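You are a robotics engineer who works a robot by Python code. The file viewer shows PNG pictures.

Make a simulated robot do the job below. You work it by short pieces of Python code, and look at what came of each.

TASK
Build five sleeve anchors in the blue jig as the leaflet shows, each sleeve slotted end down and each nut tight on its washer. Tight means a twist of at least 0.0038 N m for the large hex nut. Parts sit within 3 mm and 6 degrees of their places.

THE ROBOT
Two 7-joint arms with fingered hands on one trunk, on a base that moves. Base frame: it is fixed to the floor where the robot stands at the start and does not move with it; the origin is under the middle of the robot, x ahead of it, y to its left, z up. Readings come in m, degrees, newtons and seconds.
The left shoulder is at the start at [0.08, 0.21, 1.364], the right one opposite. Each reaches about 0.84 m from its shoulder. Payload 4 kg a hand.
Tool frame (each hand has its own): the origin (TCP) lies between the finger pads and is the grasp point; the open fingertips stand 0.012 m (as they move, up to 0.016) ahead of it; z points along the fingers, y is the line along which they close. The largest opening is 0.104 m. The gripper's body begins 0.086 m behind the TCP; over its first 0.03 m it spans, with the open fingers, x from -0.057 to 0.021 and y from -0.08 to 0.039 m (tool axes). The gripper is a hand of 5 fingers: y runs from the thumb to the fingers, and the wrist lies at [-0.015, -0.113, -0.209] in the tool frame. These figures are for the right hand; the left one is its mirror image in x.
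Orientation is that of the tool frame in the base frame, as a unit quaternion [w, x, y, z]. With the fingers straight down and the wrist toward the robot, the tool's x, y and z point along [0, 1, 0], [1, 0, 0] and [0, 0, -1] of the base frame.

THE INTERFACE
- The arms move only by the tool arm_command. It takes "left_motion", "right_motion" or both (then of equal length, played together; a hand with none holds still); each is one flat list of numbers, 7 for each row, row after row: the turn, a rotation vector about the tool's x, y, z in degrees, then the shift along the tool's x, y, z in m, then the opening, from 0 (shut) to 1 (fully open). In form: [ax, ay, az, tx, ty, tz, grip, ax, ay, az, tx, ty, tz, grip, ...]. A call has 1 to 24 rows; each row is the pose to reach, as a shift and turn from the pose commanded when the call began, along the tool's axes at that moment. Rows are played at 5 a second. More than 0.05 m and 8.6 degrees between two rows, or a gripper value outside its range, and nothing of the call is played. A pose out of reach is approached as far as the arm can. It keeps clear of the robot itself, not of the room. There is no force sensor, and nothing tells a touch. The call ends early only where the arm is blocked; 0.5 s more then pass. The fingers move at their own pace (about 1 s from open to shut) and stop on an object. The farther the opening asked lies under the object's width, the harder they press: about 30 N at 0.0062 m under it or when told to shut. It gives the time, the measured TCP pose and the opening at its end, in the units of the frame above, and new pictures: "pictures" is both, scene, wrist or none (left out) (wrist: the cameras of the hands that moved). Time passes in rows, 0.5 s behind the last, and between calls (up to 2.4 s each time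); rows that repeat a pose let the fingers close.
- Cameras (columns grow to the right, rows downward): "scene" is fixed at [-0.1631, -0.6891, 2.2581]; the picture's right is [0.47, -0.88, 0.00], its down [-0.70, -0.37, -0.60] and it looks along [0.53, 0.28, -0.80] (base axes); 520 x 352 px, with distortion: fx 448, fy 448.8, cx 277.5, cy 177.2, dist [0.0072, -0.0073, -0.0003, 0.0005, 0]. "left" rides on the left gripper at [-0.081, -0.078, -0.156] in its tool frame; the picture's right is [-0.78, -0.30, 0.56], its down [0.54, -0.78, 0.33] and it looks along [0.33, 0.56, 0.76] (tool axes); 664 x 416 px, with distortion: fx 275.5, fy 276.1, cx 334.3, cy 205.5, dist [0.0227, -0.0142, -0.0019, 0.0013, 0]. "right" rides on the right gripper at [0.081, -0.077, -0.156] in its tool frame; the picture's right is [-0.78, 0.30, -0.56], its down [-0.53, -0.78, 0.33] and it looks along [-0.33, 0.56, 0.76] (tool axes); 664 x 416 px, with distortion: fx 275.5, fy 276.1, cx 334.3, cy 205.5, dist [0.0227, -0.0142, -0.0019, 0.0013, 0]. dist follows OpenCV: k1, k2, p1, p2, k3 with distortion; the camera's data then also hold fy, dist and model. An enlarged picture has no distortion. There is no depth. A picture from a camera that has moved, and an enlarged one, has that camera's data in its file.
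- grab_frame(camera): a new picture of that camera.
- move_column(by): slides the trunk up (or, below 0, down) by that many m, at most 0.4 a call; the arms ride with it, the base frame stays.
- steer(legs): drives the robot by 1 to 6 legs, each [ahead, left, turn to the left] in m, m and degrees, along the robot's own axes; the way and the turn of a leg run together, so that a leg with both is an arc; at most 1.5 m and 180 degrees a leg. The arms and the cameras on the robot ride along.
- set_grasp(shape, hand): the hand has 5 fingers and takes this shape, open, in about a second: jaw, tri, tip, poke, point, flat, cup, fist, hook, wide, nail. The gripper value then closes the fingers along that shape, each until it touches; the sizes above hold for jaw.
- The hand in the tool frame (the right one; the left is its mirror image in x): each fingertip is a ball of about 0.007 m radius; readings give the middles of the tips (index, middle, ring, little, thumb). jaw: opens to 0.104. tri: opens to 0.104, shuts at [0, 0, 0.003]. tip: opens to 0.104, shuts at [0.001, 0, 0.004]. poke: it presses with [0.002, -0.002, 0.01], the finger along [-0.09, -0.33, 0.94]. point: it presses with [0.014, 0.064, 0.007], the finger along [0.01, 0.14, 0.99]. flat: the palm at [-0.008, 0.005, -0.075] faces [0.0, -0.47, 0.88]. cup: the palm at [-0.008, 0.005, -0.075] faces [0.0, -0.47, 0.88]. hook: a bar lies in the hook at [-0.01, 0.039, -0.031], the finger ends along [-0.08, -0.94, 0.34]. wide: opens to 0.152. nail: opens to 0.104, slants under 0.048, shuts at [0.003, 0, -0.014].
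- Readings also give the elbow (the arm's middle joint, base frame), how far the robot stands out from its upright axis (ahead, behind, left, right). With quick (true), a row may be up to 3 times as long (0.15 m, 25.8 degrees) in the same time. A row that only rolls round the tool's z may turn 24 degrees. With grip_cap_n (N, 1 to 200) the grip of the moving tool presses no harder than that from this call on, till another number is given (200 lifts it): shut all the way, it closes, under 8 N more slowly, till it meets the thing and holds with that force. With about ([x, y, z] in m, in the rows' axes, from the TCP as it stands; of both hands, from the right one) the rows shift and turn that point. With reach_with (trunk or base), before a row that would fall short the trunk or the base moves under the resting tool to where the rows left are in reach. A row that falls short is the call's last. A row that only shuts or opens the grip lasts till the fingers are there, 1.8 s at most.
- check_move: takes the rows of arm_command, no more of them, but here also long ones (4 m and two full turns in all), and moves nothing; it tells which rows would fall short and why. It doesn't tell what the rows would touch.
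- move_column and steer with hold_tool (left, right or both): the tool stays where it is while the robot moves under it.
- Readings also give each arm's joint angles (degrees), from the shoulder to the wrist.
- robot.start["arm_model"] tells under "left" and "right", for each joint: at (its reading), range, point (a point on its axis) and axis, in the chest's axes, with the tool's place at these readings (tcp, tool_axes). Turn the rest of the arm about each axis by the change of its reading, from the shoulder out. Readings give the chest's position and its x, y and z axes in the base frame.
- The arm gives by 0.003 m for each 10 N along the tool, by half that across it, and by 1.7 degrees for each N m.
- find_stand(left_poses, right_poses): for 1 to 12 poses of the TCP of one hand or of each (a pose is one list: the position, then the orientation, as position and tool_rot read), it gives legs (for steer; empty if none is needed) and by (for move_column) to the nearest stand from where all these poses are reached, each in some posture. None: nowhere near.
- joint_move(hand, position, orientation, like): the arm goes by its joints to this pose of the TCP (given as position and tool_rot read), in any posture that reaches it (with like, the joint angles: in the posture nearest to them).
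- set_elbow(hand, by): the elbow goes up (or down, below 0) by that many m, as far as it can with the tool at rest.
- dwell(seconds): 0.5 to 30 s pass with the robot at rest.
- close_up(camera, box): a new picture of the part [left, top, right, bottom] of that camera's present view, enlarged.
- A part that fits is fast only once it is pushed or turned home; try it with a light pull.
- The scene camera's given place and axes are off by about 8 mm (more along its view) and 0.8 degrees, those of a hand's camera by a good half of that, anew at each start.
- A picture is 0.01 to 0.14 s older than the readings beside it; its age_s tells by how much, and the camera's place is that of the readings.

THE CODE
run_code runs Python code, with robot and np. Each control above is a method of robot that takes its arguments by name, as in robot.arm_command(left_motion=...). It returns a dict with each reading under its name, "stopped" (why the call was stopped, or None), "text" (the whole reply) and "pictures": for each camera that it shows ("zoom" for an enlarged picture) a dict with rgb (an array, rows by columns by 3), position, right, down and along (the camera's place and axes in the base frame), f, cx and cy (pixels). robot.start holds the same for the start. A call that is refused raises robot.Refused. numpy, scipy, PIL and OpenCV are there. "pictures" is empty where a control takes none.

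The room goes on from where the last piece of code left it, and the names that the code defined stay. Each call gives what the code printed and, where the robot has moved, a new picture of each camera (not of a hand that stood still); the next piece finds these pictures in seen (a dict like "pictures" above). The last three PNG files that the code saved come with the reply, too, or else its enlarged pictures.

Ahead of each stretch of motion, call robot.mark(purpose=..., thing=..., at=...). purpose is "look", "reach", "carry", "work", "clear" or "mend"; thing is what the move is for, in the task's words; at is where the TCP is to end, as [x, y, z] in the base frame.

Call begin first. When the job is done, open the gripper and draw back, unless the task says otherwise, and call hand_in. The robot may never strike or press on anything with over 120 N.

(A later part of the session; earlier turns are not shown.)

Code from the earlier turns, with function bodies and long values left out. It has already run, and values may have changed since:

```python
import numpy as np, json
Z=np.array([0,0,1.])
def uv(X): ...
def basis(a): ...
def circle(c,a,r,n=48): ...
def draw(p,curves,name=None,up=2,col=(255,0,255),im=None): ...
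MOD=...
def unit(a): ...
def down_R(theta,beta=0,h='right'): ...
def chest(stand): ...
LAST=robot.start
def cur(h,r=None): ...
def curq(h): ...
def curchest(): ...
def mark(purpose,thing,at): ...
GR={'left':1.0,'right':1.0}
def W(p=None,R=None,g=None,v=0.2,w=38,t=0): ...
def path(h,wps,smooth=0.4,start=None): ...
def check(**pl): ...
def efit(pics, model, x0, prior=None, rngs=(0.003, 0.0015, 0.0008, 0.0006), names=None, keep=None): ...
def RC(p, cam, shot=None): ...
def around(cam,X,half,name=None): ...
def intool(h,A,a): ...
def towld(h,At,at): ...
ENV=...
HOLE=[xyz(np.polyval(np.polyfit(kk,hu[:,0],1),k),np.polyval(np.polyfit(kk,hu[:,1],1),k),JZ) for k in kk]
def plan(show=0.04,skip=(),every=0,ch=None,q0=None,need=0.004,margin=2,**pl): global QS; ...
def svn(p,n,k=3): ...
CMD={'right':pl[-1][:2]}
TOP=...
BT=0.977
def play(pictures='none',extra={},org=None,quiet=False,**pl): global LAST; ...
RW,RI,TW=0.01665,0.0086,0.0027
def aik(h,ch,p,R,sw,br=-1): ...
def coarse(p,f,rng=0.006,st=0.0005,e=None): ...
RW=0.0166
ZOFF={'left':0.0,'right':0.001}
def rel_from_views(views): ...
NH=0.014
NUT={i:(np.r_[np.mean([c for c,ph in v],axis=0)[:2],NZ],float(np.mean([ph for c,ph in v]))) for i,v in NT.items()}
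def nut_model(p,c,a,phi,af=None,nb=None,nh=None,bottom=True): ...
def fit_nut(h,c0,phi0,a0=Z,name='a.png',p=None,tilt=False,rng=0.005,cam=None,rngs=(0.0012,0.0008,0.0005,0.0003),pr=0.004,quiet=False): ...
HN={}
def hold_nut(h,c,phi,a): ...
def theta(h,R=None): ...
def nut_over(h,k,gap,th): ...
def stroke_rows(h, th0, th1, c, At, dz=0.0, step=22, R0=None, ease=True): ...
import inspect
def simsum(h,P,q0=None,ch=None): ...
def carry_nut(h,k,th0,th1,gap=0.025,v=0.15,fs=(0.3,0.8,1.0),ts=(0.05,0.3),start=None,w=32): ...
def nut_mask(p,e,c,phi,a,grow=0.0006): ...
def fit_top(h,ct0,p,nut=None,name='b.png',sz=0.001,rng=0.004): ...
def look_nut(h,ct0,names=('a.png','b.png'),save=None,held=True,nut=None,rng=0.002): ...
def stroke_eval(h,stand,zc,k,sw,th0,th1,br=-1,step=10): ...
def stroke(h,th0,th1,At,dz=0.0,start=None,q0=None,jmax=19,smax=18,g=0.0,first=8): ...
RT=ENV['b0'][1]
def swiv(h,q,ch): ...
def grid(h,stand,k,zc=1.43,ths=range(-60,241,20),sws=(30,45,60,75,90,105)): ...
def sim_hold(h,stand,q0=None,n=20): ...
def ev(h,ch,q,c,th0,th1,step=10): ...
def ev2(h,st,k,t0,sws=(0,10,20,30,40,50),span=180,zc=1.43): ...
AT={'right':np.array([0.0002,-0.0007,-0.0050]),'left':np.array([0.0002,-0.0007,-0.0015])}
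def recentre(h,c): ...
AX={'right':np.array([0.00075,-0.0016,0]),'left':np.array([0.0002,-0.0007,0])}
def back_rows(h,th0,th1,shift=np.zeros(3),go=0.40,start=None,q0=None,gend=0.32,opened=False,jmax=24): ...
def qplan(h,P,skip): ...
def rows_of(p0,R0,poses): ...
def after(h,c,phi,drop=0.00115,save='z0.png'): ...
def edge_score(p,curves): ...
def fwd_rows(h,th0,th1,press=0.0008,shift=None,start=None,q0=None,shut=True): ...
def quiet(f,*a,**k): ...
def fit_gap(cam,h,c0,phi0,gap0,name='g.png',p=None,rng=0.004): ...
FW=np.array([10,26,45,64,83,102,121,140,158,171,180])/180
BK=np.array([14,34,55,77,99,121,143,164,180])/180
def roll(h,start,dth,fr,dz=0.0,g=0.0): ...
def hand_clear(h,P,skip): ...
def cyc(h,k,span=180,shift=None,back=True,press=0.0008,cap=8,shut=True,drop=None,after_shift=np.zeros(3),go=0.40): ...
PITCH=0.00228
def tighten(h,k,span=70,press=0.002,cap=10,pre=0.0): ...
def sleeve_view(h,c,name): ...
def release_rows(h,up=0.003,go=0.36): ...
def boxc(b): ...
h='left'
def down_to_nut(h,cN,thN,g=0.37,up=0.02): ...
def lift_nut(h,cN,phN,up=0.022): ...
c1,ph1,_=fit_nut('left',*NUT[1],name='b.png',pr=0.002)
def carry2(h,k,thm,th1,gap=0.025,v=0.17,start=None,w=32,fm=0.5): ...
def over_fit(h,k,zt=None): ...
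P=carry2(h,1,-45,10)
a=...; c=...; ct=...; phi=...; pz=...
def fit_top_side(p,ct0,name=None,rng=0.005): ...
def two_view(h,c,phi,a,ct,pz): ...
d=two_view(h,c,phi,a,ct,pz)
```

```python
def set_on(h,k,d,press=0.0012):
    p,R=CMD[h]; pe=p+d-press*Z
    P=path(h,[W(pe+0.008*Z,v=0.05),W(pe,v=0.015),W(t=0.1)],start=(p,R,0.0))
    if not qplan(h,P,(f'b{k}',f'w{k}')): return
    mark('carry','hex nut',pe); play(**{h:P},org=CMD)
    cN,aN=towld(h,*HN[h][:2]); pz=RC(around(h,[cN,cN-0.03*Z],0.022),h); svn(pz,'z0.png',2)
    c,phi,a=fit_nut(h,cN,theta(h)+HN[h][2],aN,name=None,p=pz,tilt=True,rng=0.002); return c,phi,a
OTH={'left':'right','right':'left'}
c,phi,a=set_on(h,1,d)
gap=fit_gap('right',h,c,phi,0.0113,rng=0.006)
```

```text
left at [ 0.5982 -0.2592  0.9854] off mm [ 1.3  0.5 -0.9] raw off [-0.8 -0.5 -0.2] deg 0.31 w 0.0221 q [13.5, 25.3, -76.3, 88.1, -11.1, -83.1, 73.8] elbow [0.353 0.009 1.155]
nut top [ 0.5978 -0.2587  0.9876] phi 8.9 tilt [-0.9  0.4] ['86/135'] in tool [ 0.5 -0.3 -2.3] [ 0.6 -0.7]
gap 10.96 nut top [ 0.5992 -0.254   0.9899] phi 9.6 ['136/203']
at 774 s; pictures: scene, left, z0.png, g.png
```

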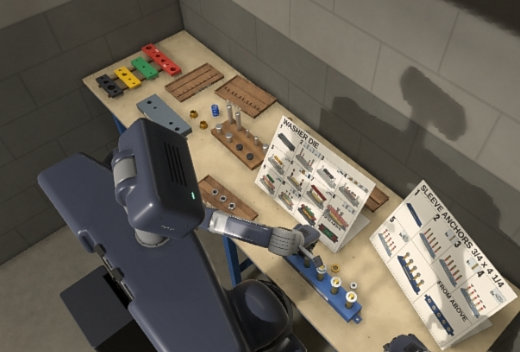

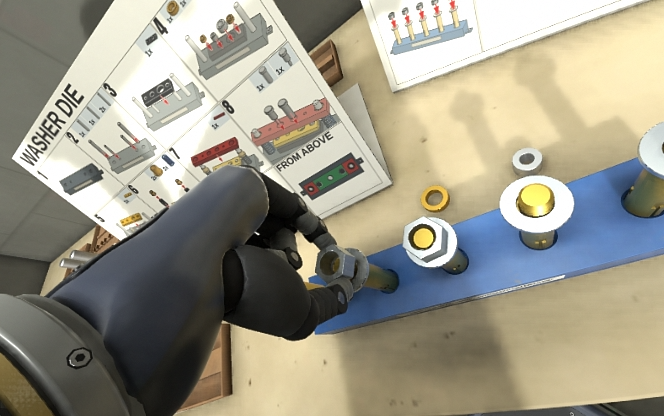

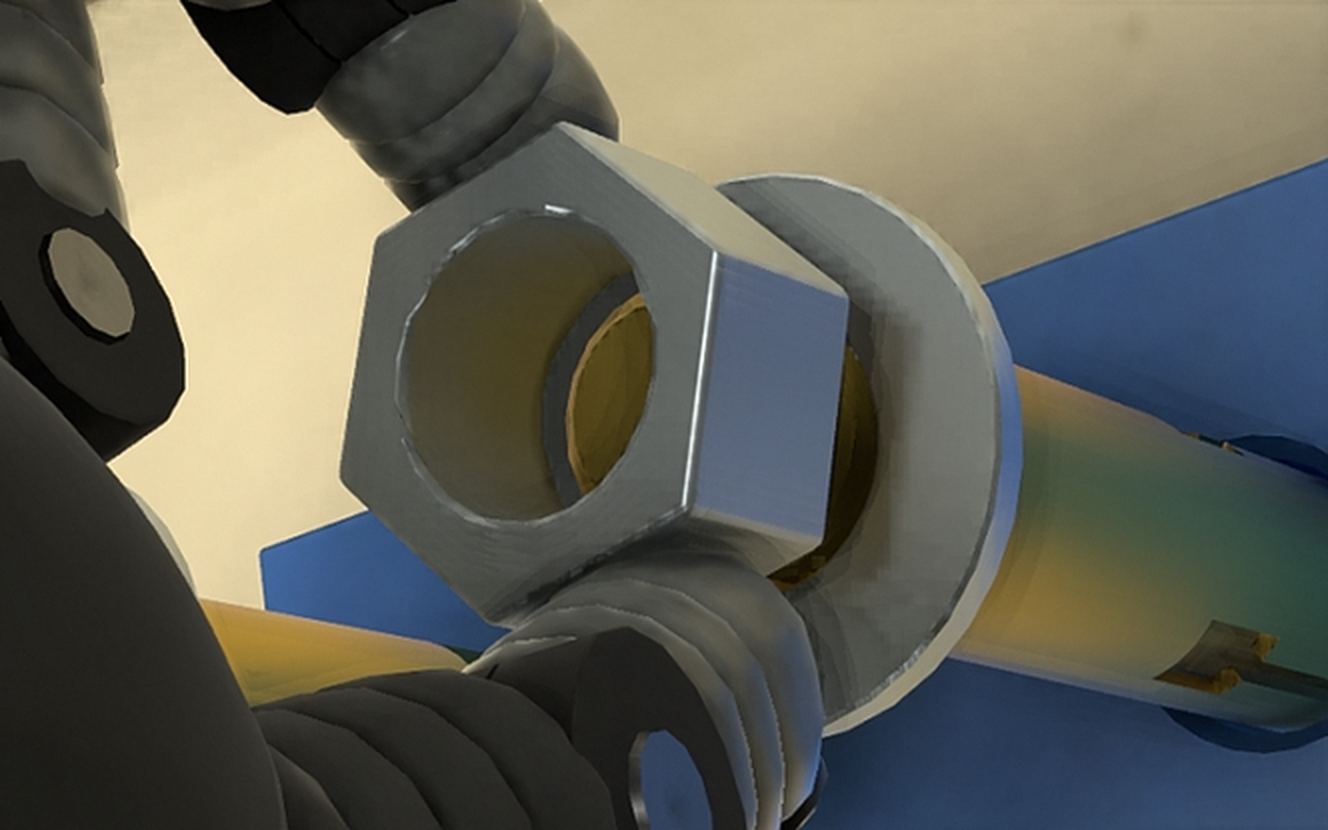

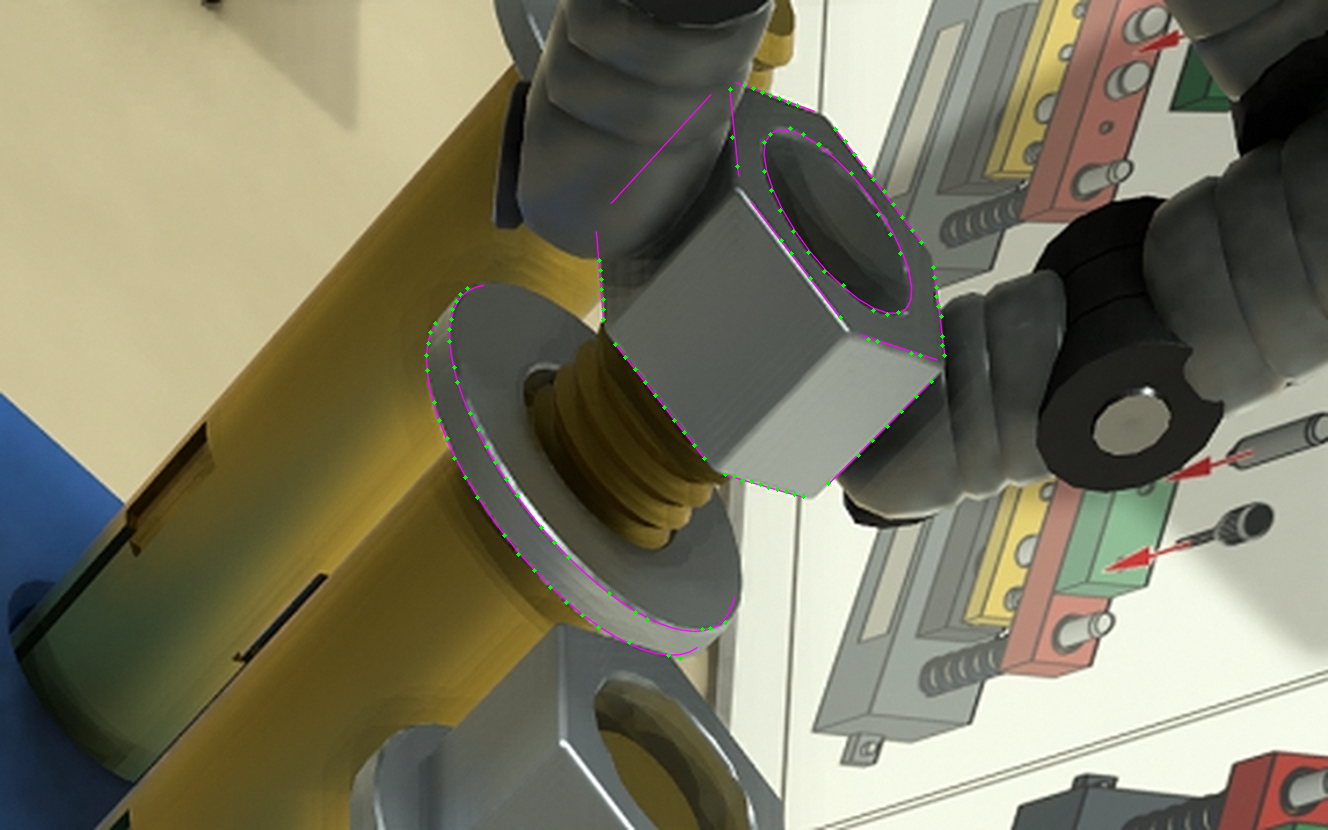

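```python
AX['left']=np.array([0.0004,-0.0004,0])
mark('work','hex nut',CMD[h][0]-0.011*Z)
if cyc(h,1,back=False,shut=False,press=0.0,cap=6):
    cN,aN=towld(h,*HN[h][:2]); pz=RC(around(h,[cN,cN-0.03*Z],0.022),h); svn(pz,'z0.png',2)
    c,phi,a=fit_nut(h,cN,theta(h)+HN[h][2],aN,name=None,p=pz,tilt=True,rng=0.002)
    gap=fit_gap('right',h,c,phi,0.010,rng=0.006)
```

```text
left at [ 0.5971 -0.259   0.9849] off mm [ 1.2  0.  -0.3] raw off [ 0.   0.4 -2.1] deg 0.5 w 0.0213 q [-7.4, 64.4, -89.1, 30.8, 103.0, -93.9, -133.8] elbow [ 0.506 -0.056  1.296]
    11 rows 2.7 s; clear 22 n2
nut top [ 0.5975 -0.259   0.9879] phi -170.4 tilt [-0.1  0.9] ['91/135'] in tool [ 0.  -0.4 -3. ] [-1.3 -0. ]
gap 10.2 nut top [ 0.5989 -0.2461  0.987 ] phi -167.3 ['115/203']
at 777 s; pictures: scene, left, z0.png, g.png
```

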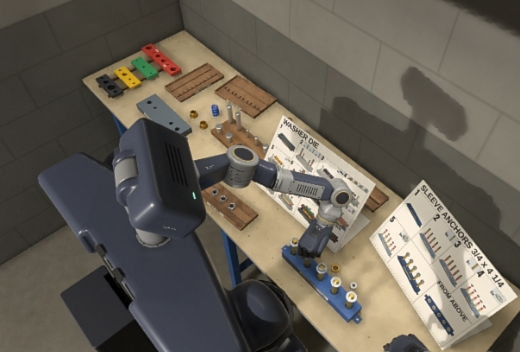

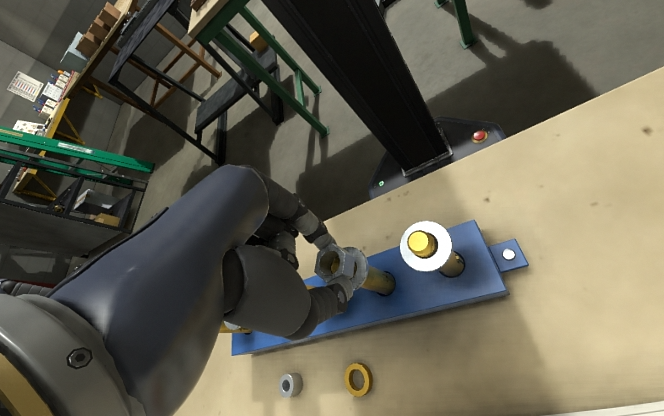

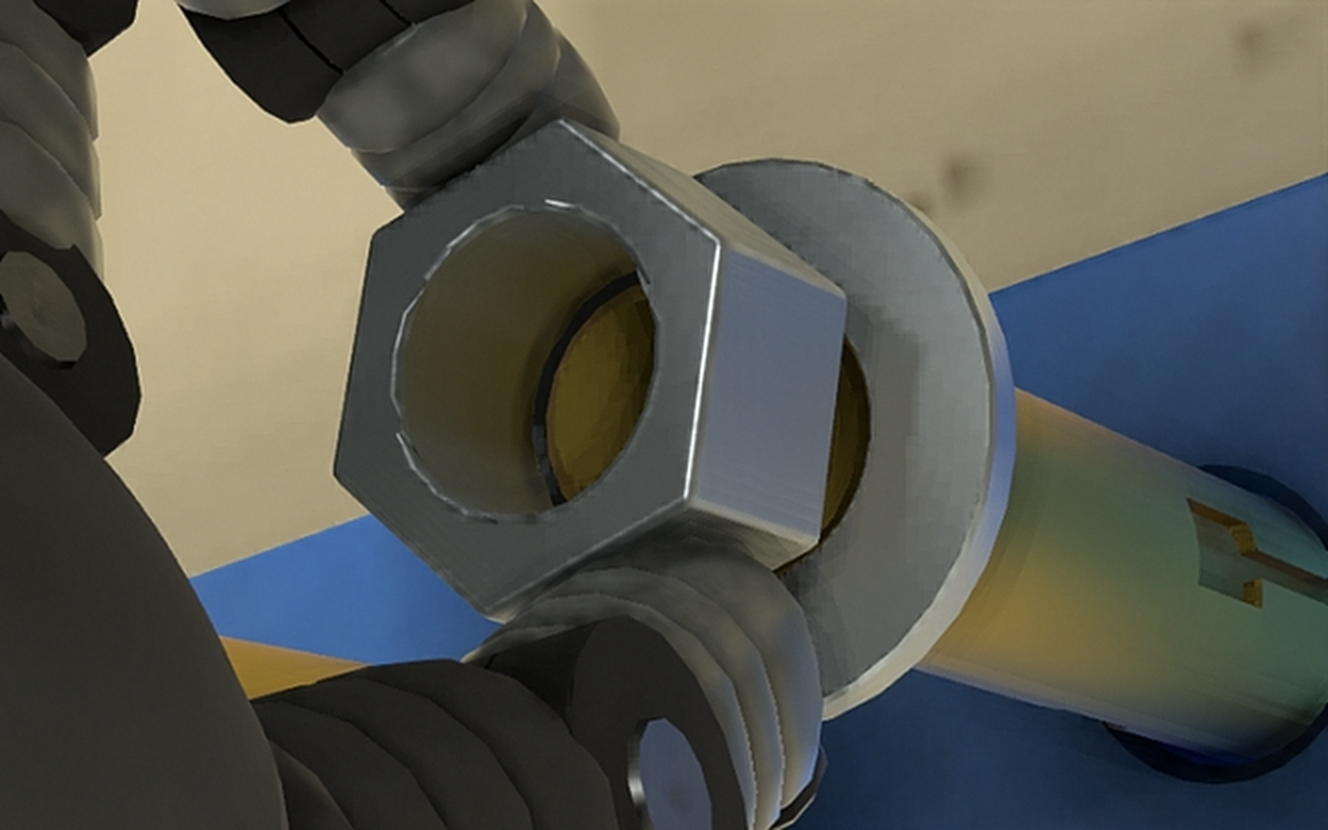

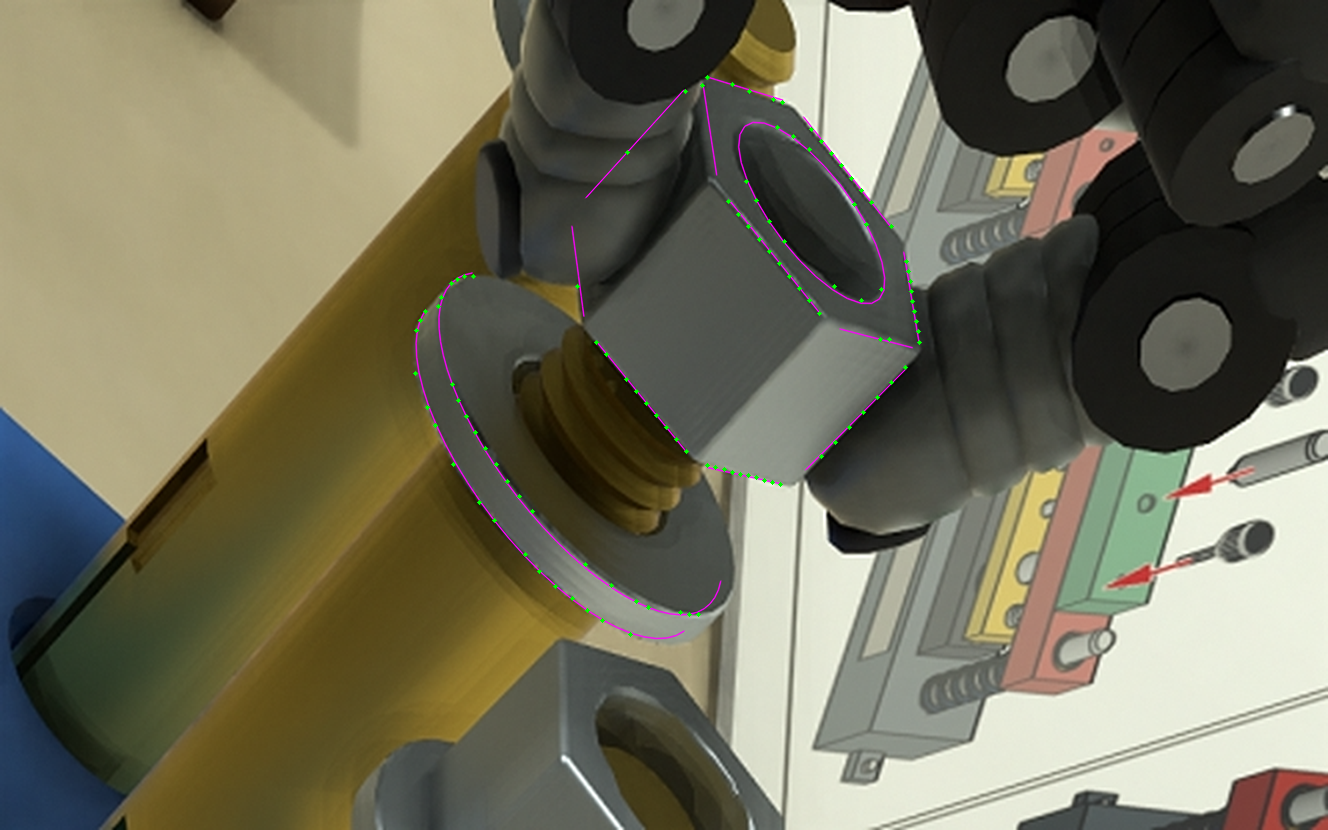

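```python
def back(h,k,shift,span=180,go=0.40,cap=8):
    p,R=CMD[h]; B=roll(h,(p+shift,R),span,BK,g=go); B[-1]=(*B[-1][:2],0.32); P=[(p,R,go)]+B
    d,en=hand_clear(h,P,(f'b{k}',f'w{k}',f'n{k}'))
    if d<0.006 or not quiet(check,**{h:P}): print('NOT OK',d,en); return False
    r=play(**{h:P},org=CMD,extra=dict(grip_cap_n=cap)); return not r.get('stopped')
def see(h,c,phi,drop=0.00114,save='z0.png'):
    c0=c-drop*Z; pz=RC(around(h,[c0,c0-0.03*Z],0.022),h)
    if save: svn(pz,save,2)
    c,phi,a=fit_nut(h,c0,phi,Z,name=None,p=pz,tilt=True,rng=0.004,quiet=True)
    print('   nut in tool',(intool(h,c,Z)[0]*1000).round(1),'flat',round((phi-theta(h)+30)%60-30,1),'top',uv(c).round(4)); return c,phi
if back(h,1,0.0028*Z): c,phi=see(h,c,phi,drop=0)
```

```text
Traceback (most recent call last):
  File "code394", line 11, in <module>
    if back(h,1,0.0028*Z): c,phi=see(h,c,phi,drop=0)
       ~~~~^^^^^^^^^^^^^^
  File "code394", line 5, in back
    r=play(**{h:P},org=CMD,extra=dict(grip_cap_n=cap)); return not r.get('stopped')
  File "code149", line 21, in play
    r=robot.arm_command(pictures=pictures if b==n else 'none',**extra,**{h+'_motion':rows_of(*org[h],v[a:b]) for h,v in pl.items()})
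Refused: row 2 steps farther than a row can; nothing moved
at 777 s; pictures: scene
```

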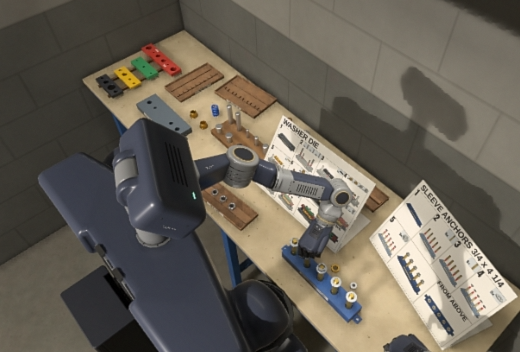

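```python
def back_rows(h,start,shift,span=180,go=0.40):
    p,R=start[:2]; B=roll(h,(p,R),span,BK,g=go); n=max(1,int(np.ceil(np.linalg.norm(shift)/0.0009)))
    B=[(b[0]+shift*min(1,(i+1)/n),b[1],b[2]) for i,b in enumerate(B)]; B[-1]=(*B[-1][:2],0.32); return [(p,R,go)]+B
def run_rows(h,k,P,cap):
    d,en=hand_clear(h,P,(f'b{k}',f'w{k}',f'n{k}'))
    if d<0.006 or not quiet(check,**{h:P}): print('NOT OK',d,en); check(**{h:P}); return False
    t0=LAST['time_s']; r=play(**{h:P},org=CMD,extra=dict(grip_cap_n=cap),quiet=True); print(len(P),'rows',round(LAST['time_s']-t0,1),'s; clear',round(d*1000),en,'q',r[h+'_joint angles']); return not r.get('stopped')
def back(h,k,shift,span=180,cap=8): return run_rows(h,k,back_rows(h,CMD[h],shift,span),cap)
def cyc(h,k,span=180,shift=None,back=True,press=0.0008,cap=8,shut=True,drop=None,after_shift=np.zeros(3)):
    p,R=CMD[h]; P=[]; drop=PITCH*span/360 if drop is None else drop
    if shift is not None: p=p+shift; P+=[(p,R,GR[h])]
    if shut: P+=[(p,R,0.0)]
    P+=roll(h,(p-press*Z,R),-span,FW,dz=-drop)
    if back: P+=back_rows(h,P[-1],press*Z+after_shift,span)
    return run_rows(h,k,P,cap)
if back(h,1,0.0028*Z): c,phi=see(h,c,phi,drop=0)
```

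```text
10 rows 3.5 s; clear 15 n2 q [13.7, 25.1, -76.5, 88.3, -11.3, -83.1, 74.1]
   nut in tool [ 0.5 -1.3 -0.6] flat 0.6 top [ 0.5962 -0.2603  0.9874]
at 780 s; pictures: scene, left, z0.png
```

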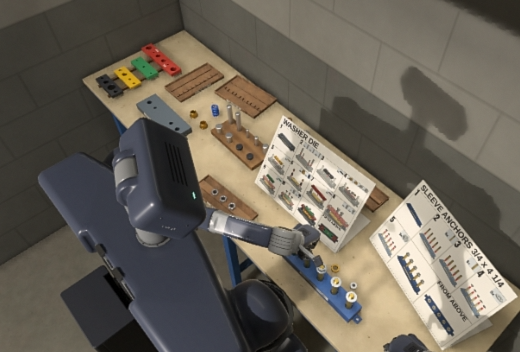

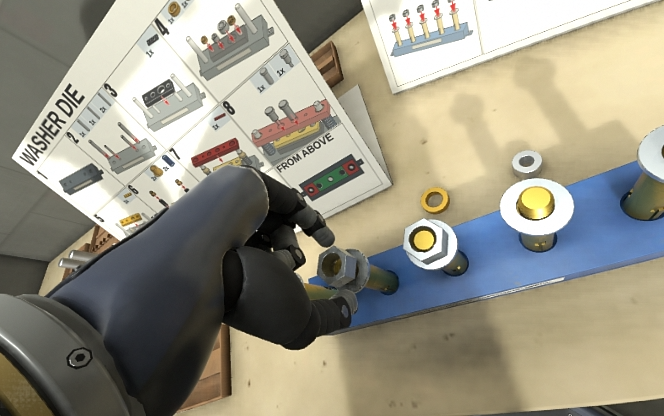

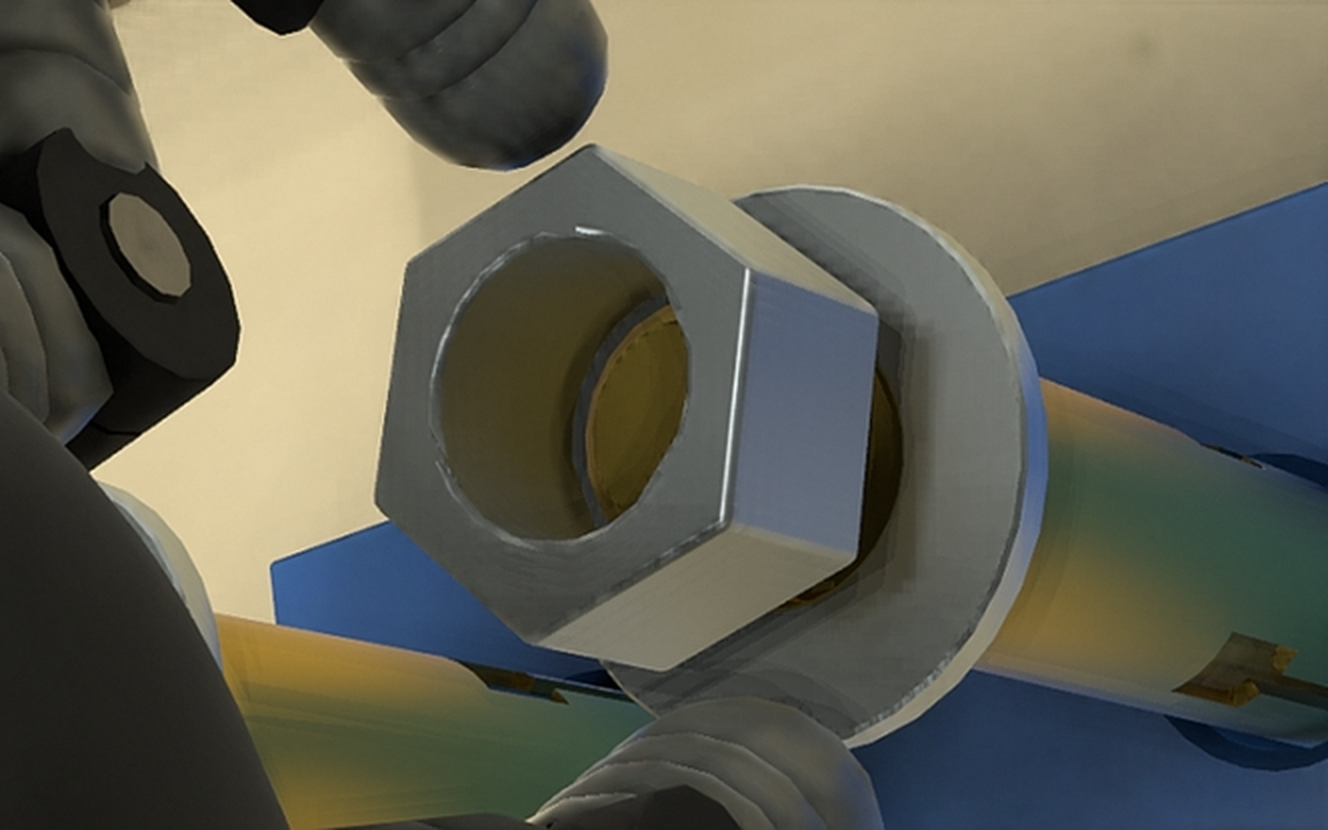

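```python
def run_down(h,k,c,phi,n,gap):
    adj=np.zeros(3)
    for i in range(n):
        e=recentre(h,c); adj=np.clip(0.6*e,-0.001,0.001)*(np.abs(e)>0.0007)
        if not cyc(h,k,after_shift=adj): break
        c,phi=see(h,c,phi); gap=quiet(fit_gap,OTH[h],h,c,phi,max(gap-0.00114,0),rng=0.006); print('   gap',round(gap*1000,2))
        if np.linalg.norm(recentre(h,c))>0.003 or abs((phi-theta(h)+30)%60-30)>10: print('check'); break
    return c,phi,gap
AT['left']=np.array([0.0003,-0.0005,-0.0005])
c,phi,gap=run_down(h,1,c,phi,8,0.010)
```

```text
22 rows 7.4 s; clear 14 n2 q [13.0, 24.5, -75.3, 87.8, -12.1, -82.8, 73.5]
   nut in tool [ 0.6 -0.2 -1.8] flat -0.4 top [ 0.5963 -0.2601  0.9873]
   gap 8.78
22 rows 7.1 s; clear 14 n2 q [13.0, 24.3, -74.9, 87.9, -11.8, -82.8, 72.9]
   nut in tool [-0.2 -0.6 -0.4] flat -1.2 top [ 0.5952 -0.2585  0.9847]
   gap 7.58
22 rows 6.8 s; clear 14 n2 q [12.5, 23.7, -74.0, 87.7, -12.9, -82.3, 72.9]
   nut in tool [ 1.8 -1.3 -0.1] flat -0.9 top [ 0.5962 -0.2591  0.9844]
   gap 6.47
22 rows 6.8 s; clear 13 b0 q [13.4, 24.2, -75.4, 87.8, -12.1, -82.4, 73.5]
   nut in tool [ 0.2 -0.9  0.2] flat -1.3 top [ 0.596  -0.2596  0.9828]
   gap 5.15
22 rows 6.8 s; clear 13 b0 q [12.9, 23.8, -74.8, 87.4, -12.6, -82.2, 73.1]
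   nut in tool [ 0.4 -0.9  0.1] flat -1.8 top [ 0.5955 -0.2591  0.9822]
   gap 3.9
22 rows 6.6 s; clear 12 b0 q [13.1, 23.5, -74.7, 87.4, -12.7, -81.9, 73.2]
   nut in tool [ 0.6 -1.  -0.1] flat -1.7 top [ 0.5963 -0.2585  0.9806]
   gap 2.8
22 rows 6.4 s; clear 12 b0 q [12.6, 22.7, -73.6, 87.2, -13.6, -81.5, 72.4]
   nut in tool [ 0.3 -0.7 -0.2] flat -0.8 top [ 0.5954 -0.2595  0.9796]
   gap 1.77
22 rows 6.7 s; clear 11 b0 q [13.3, 22.9, -74.5, 87.1, -13.4, -81.2, 72.7]
   nut in tool [-0.9 -1.1 -0.5] flat -1.3 top [ 0.5968 -0.2591  0.9789]
   gap 0.47
at 835 s; pictures: scene, left, z0.png, g.png
```

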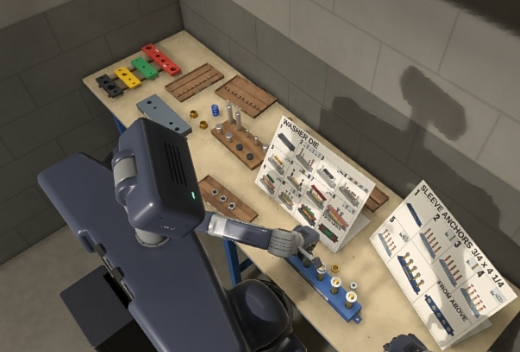

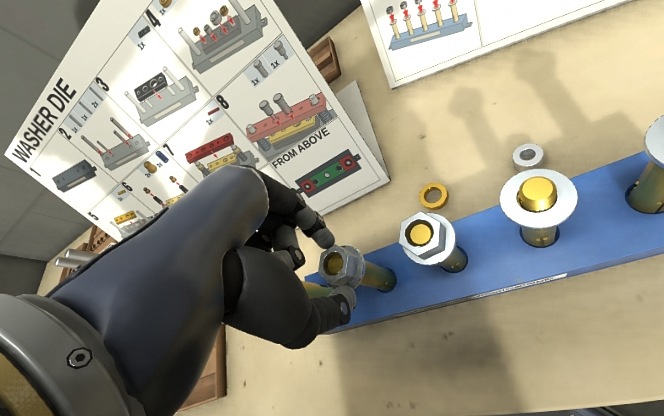

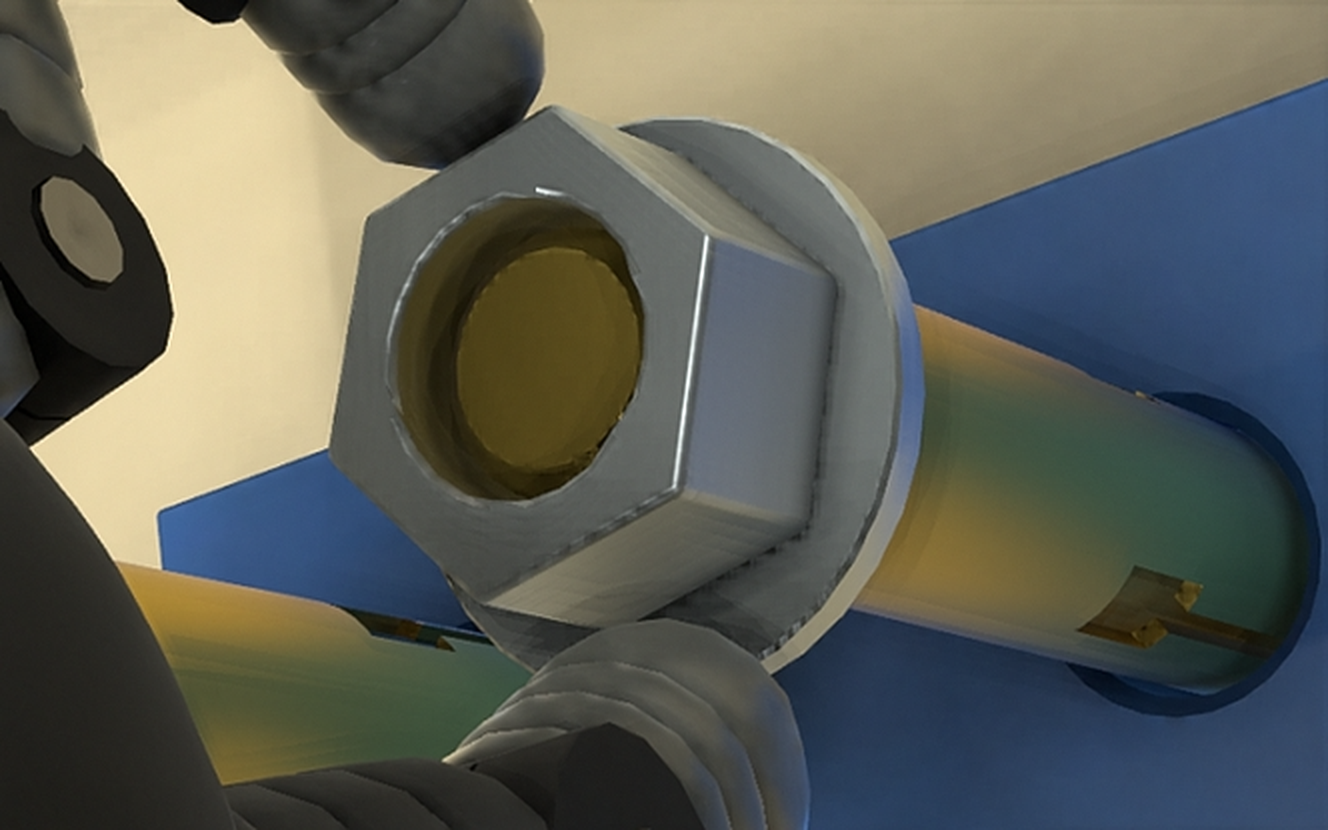

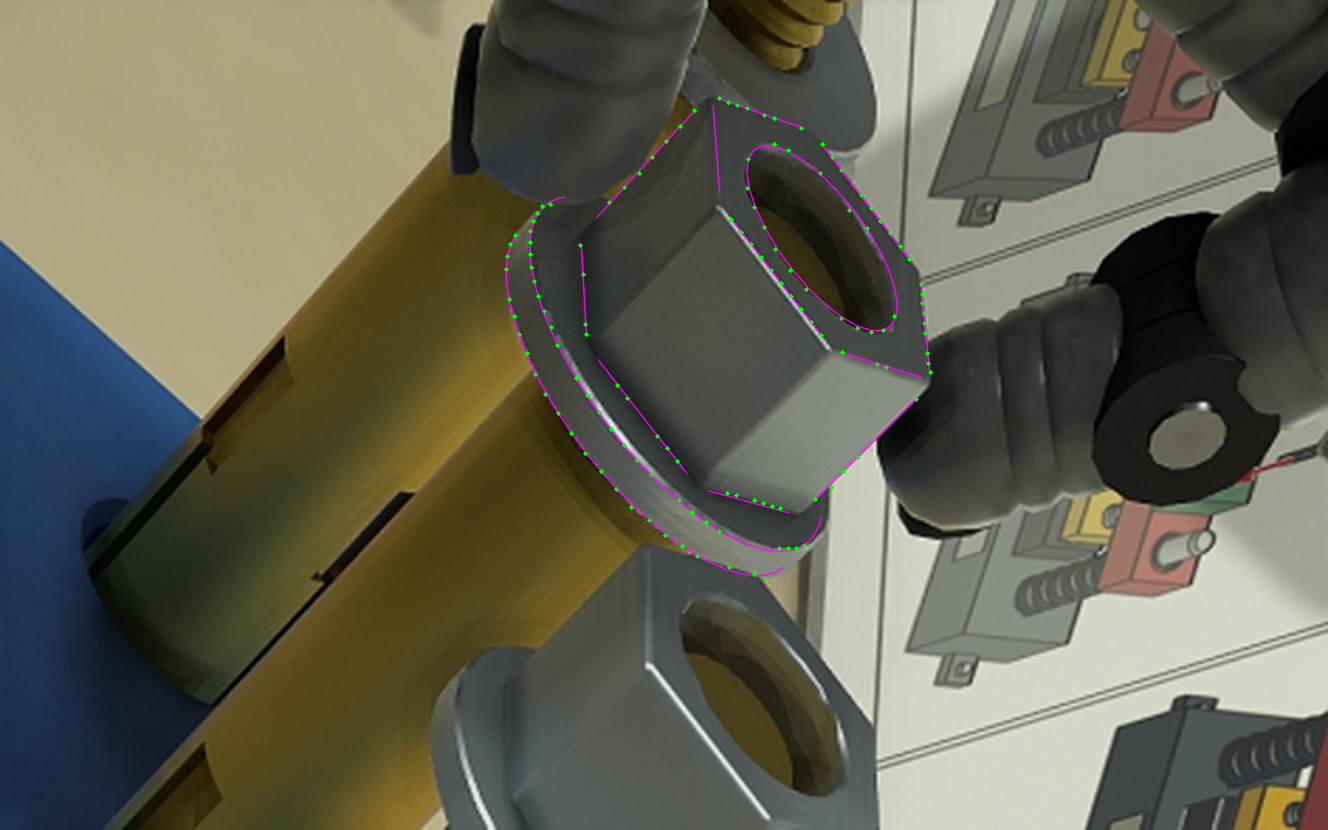

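```python
def final(h,k,gap,extra=75,press=0.004,cap=16):
    span=min(180,gap/PITCH*360+extra); p,R=CMD[h]; n=int(np.ceil(span/16))+1; w=np.ones(n); w[0]=w[-1]=0.55; fr=np.cumsum(w)/w.sum()
    S=roll(h,(p,R),-span,fr); P=[(p,R,0.0)]
    for i,(s,t) in enumerate(zip(S,fr)):
        dz=min(gap,PITCH*span*t/360)+min(press,0.0008+max(0,press-0.0008)*i/max(1,n-4)); P.append((s[0]-dz*Z,s[1],0.0))
    print('span',round(span)); return run_rows(h,k,P,cap)
def see_final(h,c):
    p=RC(around(h,[c,c-0.085*Z],0.02),h); svn(p,'z1.png',2)
    pl_=RC(around(OTH[h],[c,c-0.085*Z],0.02),OTH[h]); svn(pl_,'z2.png',2)
    print(LAST[h+'_fingertips'],'w',LAST[h+'_grip_width'],'yield mm',round((cur(h)[0]-CMD[h][0])[2]*1000,1)); return see(h,c,theta(h)+7,drop=0,save=None)
pl_=RC(around('right',[c,c-0.085*Z],0.02),'right'); svn(pl_,'z0.png',2)
if final(h,1,gap): c,phi=see_final(h,c)
```

```text
span 150
12 rows 3.2 s; clear 18 b0 q [7.0, 59.5, -87.2, 45.7, 102.8, -79.2, -107.8]
[[-0.0008, 0.0158, 0.0026], [0.0095, -0.0038, -0.0593], [0.0249, -0.0052, -0.0659], [0.0366, -0.006, -0.0703], [-0.0016, -0.0171, 0.0016]] w 0.0214 yield mm 2.5
   nut in tool [-1.  -1.3 -2.1] flat 5.7 top [ 0.5985 -0.258   0.9796]
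at 838 s; pictures: scene, left, z0.png, z1.png, z2.png
```

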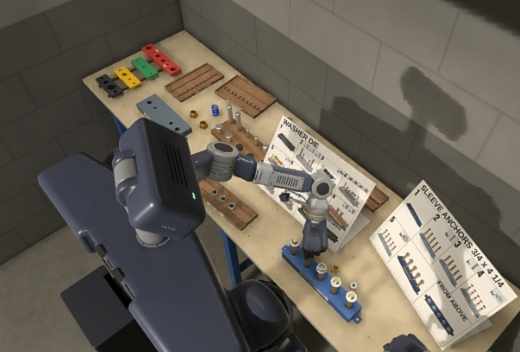

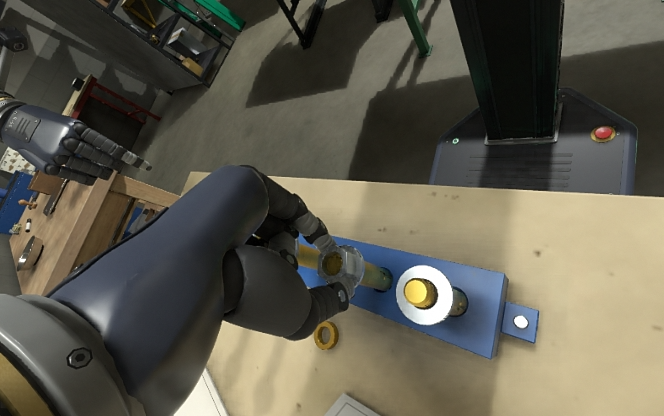

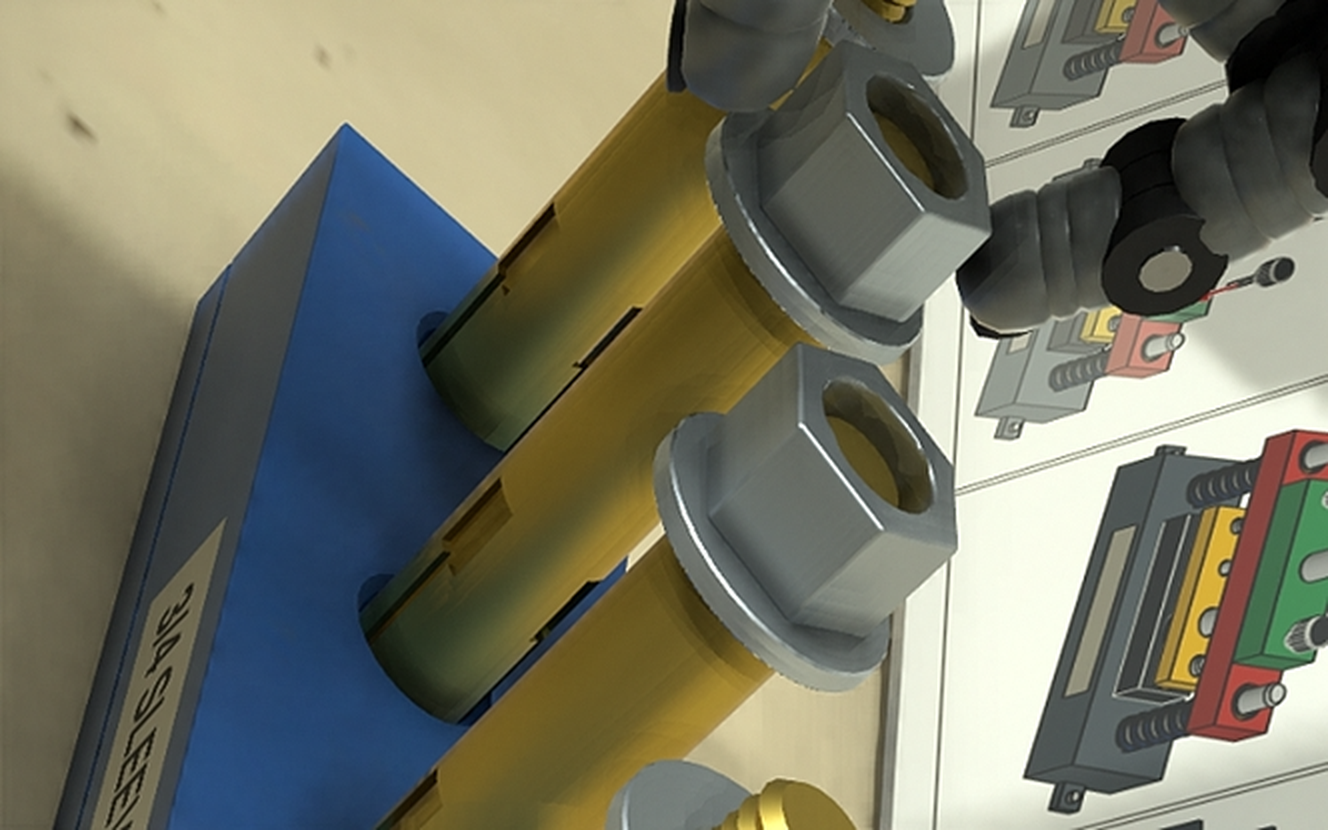

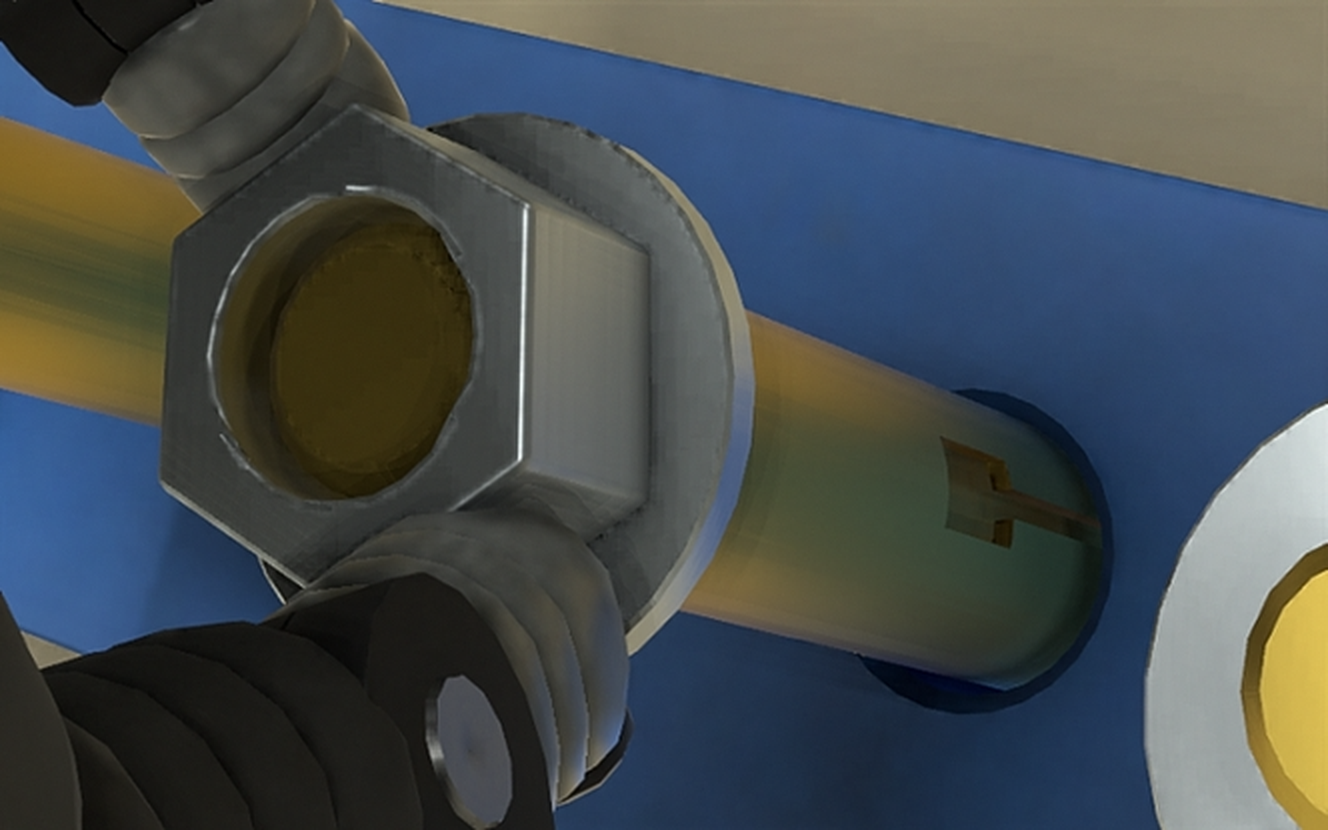

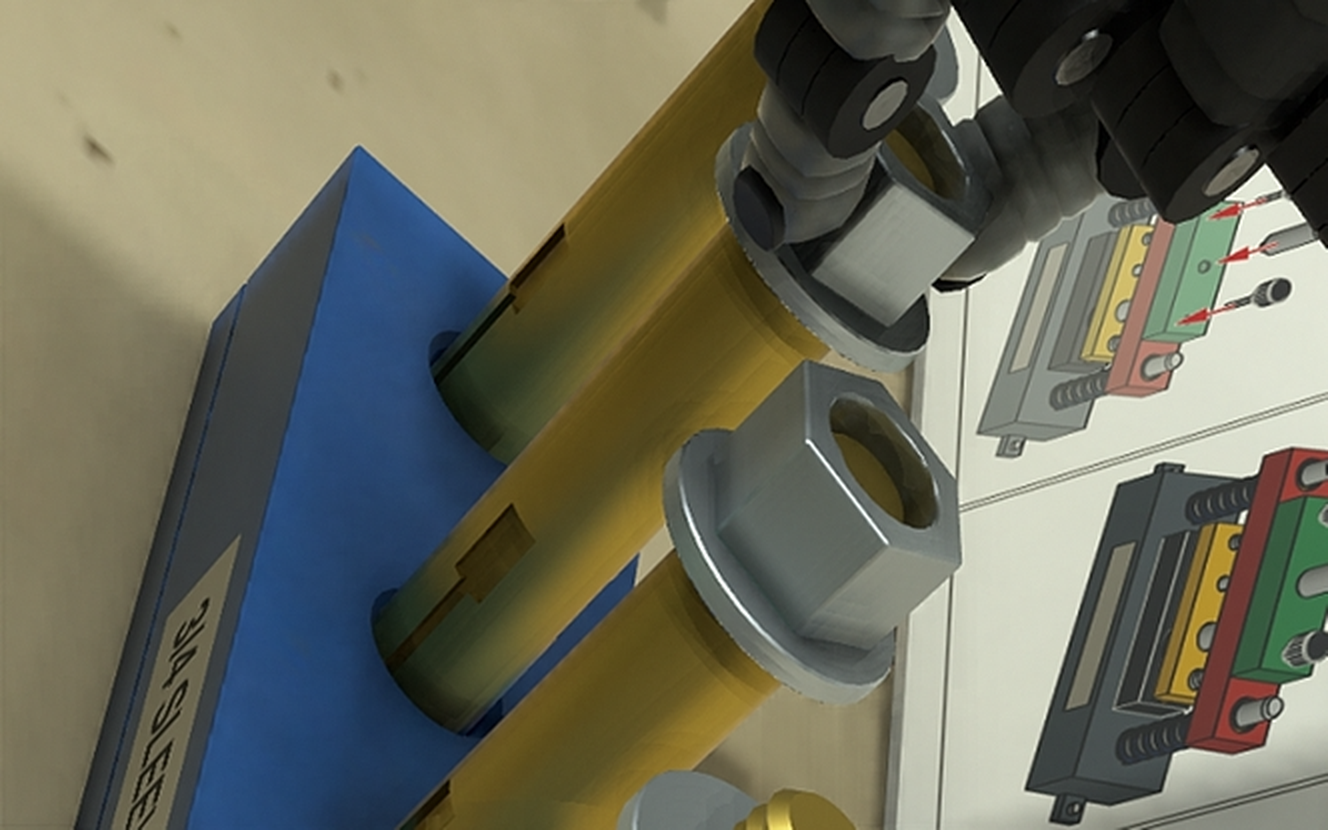

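```python
ENV['n1']=(np.r_[HOLE[1][:2],0.973],RT,np.array([0.0135,0.0135,0.007]))
NUT[1]=(c1,ph1)
def to_nut(h,cN,thN,thm,hover=0.02,fm=0.5,w=38,v=0.22):
    Rl=release_rows(h); p,R,g=Rl[-1]; th0=theta(h,R); off=cur(h)[0]-CMD[h][0]; off[2]=0
    Re=down_R(thN); pe=cN-Re@AT[h]+hover*Z-off; a=p+0.035*Z; b=a+fm*(pe-a); b[2]=a[2]+0.005; e=pe+0.12*(a-pe); e[2]=pe[2]+0.035
    return Rl+path(h,[W(a,v=0.1),W(b,down_R(thm),v=v,w=w),W(e,down_R(thN+0.05*(thm-thN)),v=v,w=w),W(pe,Re,g=0.40,v=0.12)],start=Rl[-1],smooth=0.5)
for thm in (-110,-80,-50,-30):
    print(thm,end=' '); Q=simsum(h,to_nut(h,c1,ph1-60,thm))
```

```text
-110 27 rows end [ 104.   45. -107.   73.   72.  -34.  -38.] min|j6| 34.0 step 10.0 margin 1.0 j 1
-80 26 rows end [ 104.   45. -107.   73.   72.  -33.  -38.] min|j6| 33.0 step 8.0 margin 1.0 j 1
-50 27 rows end [ 104.   46. -108.   73.   73.  -32.  -37.] min|j6| 32.0 step 7.0 margin 1.0 j 1
-30 28 rows end [ 102.   49. -112.   73.   76.  -29.  -36.] min|j6| 29.0 step 7.0 margin 2.0 j 1
at 838 s; pictures: none, as the robot has not moved
```

```python
lo,hi=MOD['left']['rng'].T
for st in ((0.16,-0.25),(0.17,-0.36),(0.165,-0.40)):
    ch=chest((*st,0,1.43)); print(st)
    for i_,th in ((1,-7),(1,53),(2,9),(2,-51),(3,-33),(3,27)):
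        row=[]
        for sw in (-30,-15,0,15,30,45,60,75,90,105):
            q,E,d=aik('left',ch,NUT[i_][0],down_R(th),sw,-1); mg=np.degrees(np.minimum(q-lo,hi-q)); row.append(f'{mg.min():3.0f}j{mg.argmin()+1}/{abs(np.degrees(q[5])):3.0f}')
        print('  ',i_,f'{th:4d}',round(d,3),' '.join(row))
for i_,th in ((3,-33),(2,-51),(2,9)):
    print(i_,th,end=' '); Q=simsum(h,to_nut(h,NUT[i_][0],th,-85))
```

```text
(0.16, -0.25)
   1   -7 0.472  41j6/ 74  45j6/ 70  49j6/ 66   2j1/ 60  41j1/ 53  36j2/ 46  27j2/ 38   1j1/ 29   7j1/ 20  13j1/ 11
   1   53 0.437  35j3/ 43  30j3/ 46  60j4/ 49  55j2/ 52  46j2/ 54  36j2/ 55   3j1/ 56  11j1/ 56  17j3/ 56  10j3/ 55
   2    9 0.435  33j3/ 60  27j3/ 57  60j4/ 53  55j2/ 48  46j2/ 44  36j2/ 38  27j2/ 33   1j1/ 29   9j1/ 26  10j3/ 24
   2  -51 0.511  21j6/ 94  24j6/ 91  28j6/ 87  33j6/ 82  22j1/ 75  16j1/ 68  15j1/ 60  17j1/ 53  20j1/ 45  22j3/ 38
   3  -33 0.462  31j6/ 84  35j6/ 80  40j6/ 75   0j1/ 69  38j1/ 62  35j1/ 53   3j1/ 45   9j1/ 35  15j1/ 26  15j3/ 16
   3   27 0.411  15j3/ 45  37j1/ 45  53j4/ 45  51j2/ 46  43j2/ 46  35j2/ 47   1j1/ 47  11j1/ 48  11j3/ 48   6j3/ 49
(0.17, -0.36)
   1   -7 0.536  41j6/ 74  43j6/ 72  45j1/ 68  29j1/ 63  18j1/ 58  12j1/ 52   9j1/ 45  10j1/ 38  12j1/ 32  15j1/ 26
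   1   53 0.481  68j3/ 44  70j6/ 45  58j1/ 46  14j1/ 46   2j1/ 46   1j1/ 45   3j1/ 44   7j1/ 42  12j1/ 40  17j3/ 38
   2    9 0.487  49j6/ 66  52j6/ 63  51j1/ 59  13j1/ 54  35j1/ 48  35j2/ 42  27j2/ 34   1j1/ 27   6j1/ 19  12j1/ 11
   2  -51 0.575  26j6/ 89  28j6/ 87  30j6/ 85  32j4/ 82  32j4/ 79  32j1/ 75  29j1/ 70  28j1/ 66  29j1/ 62  27j5/ 58
   3  -33 0.517  28j6/ 87  30j6/ 85  34j6/ 81  31j1/ 76  17j1/ 69  11j1/ 62  10j1/ 55  11j1/ 47  14j1/ 40  19j1/ 33
   3   27 0.446  42j3/ 53  45j3/ 51  62j1/ 49  56j2/ 46  46j2/ 43  37j2/ 40  27j2/ 37   0j1/ 34   8j1/ 32  12j3/ 30
(0.165, -0.4)
   1   -7 0.566  37j4/ 70  37j4/ 68  37j4/ 65  34j1/ 62  27j1/ 57  22j1/ 53  19j1/ 48  18j1/ 43  19j1/ 38  21j1/ 34
   1   53 0.506  64j4/ 43  64j4/ 44  55j1/ 44  28j1/ 44  14j1/ 43   9j1/ 42   8j1/ 40  10j1/ 38  14j1/ 35  19j1/ 32
   2    9 0.514  50j6/ 65  53j6/ 62  48j1/ 59  25j1/ 54  12j1/ 49   6j1/ 42   5j1/ 35   6j1/ 28   9j1/ 20  14j1/ 13
   2  -51 0.605  -2j4/ 74  -2j4/ 74  -2j4/ 74  -2j4/ 74  -2j4/ 74  -2j4/ 74  -2j4/ 74  -2j4/ 74  -2j4/ 74  -2j4/ 74
   3  -33 0.545  30j6/ 85  32j6/ 83  35j6/ 80  36j1/ 75  26j1/ 70  20j1/ 64  17j1/ 58  17j1/ 52  19j1/ 46  22j1/ 41
   3   27 0.468  60j3/ 54  63j6/ 52  57j1/ 50   0j1/ 46  41j1/ 43  36j2/ 39  27j2/ 35   2j1/ 31   8j1/ 27  15j1/ 24
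3 -33 23 rows end [  98.   44. -109.   76.   80.  -41.  -58.] min|j6| 41.0 step 8.0 margin 9.0 j 1
2 -51 21 rows end [ 88.  47. -98.  60.  95. -57. -89.] min|j6| 56.0 step 8.0 margin 17.0 j 1
2 9 28 rows end [ 105.   45. -119.   83.   30.  -29.   19.] min|j6| 29.0 step 14.0 margin 1.0 j 1
at 838 s; pictures: none, as the robot has not moved
```

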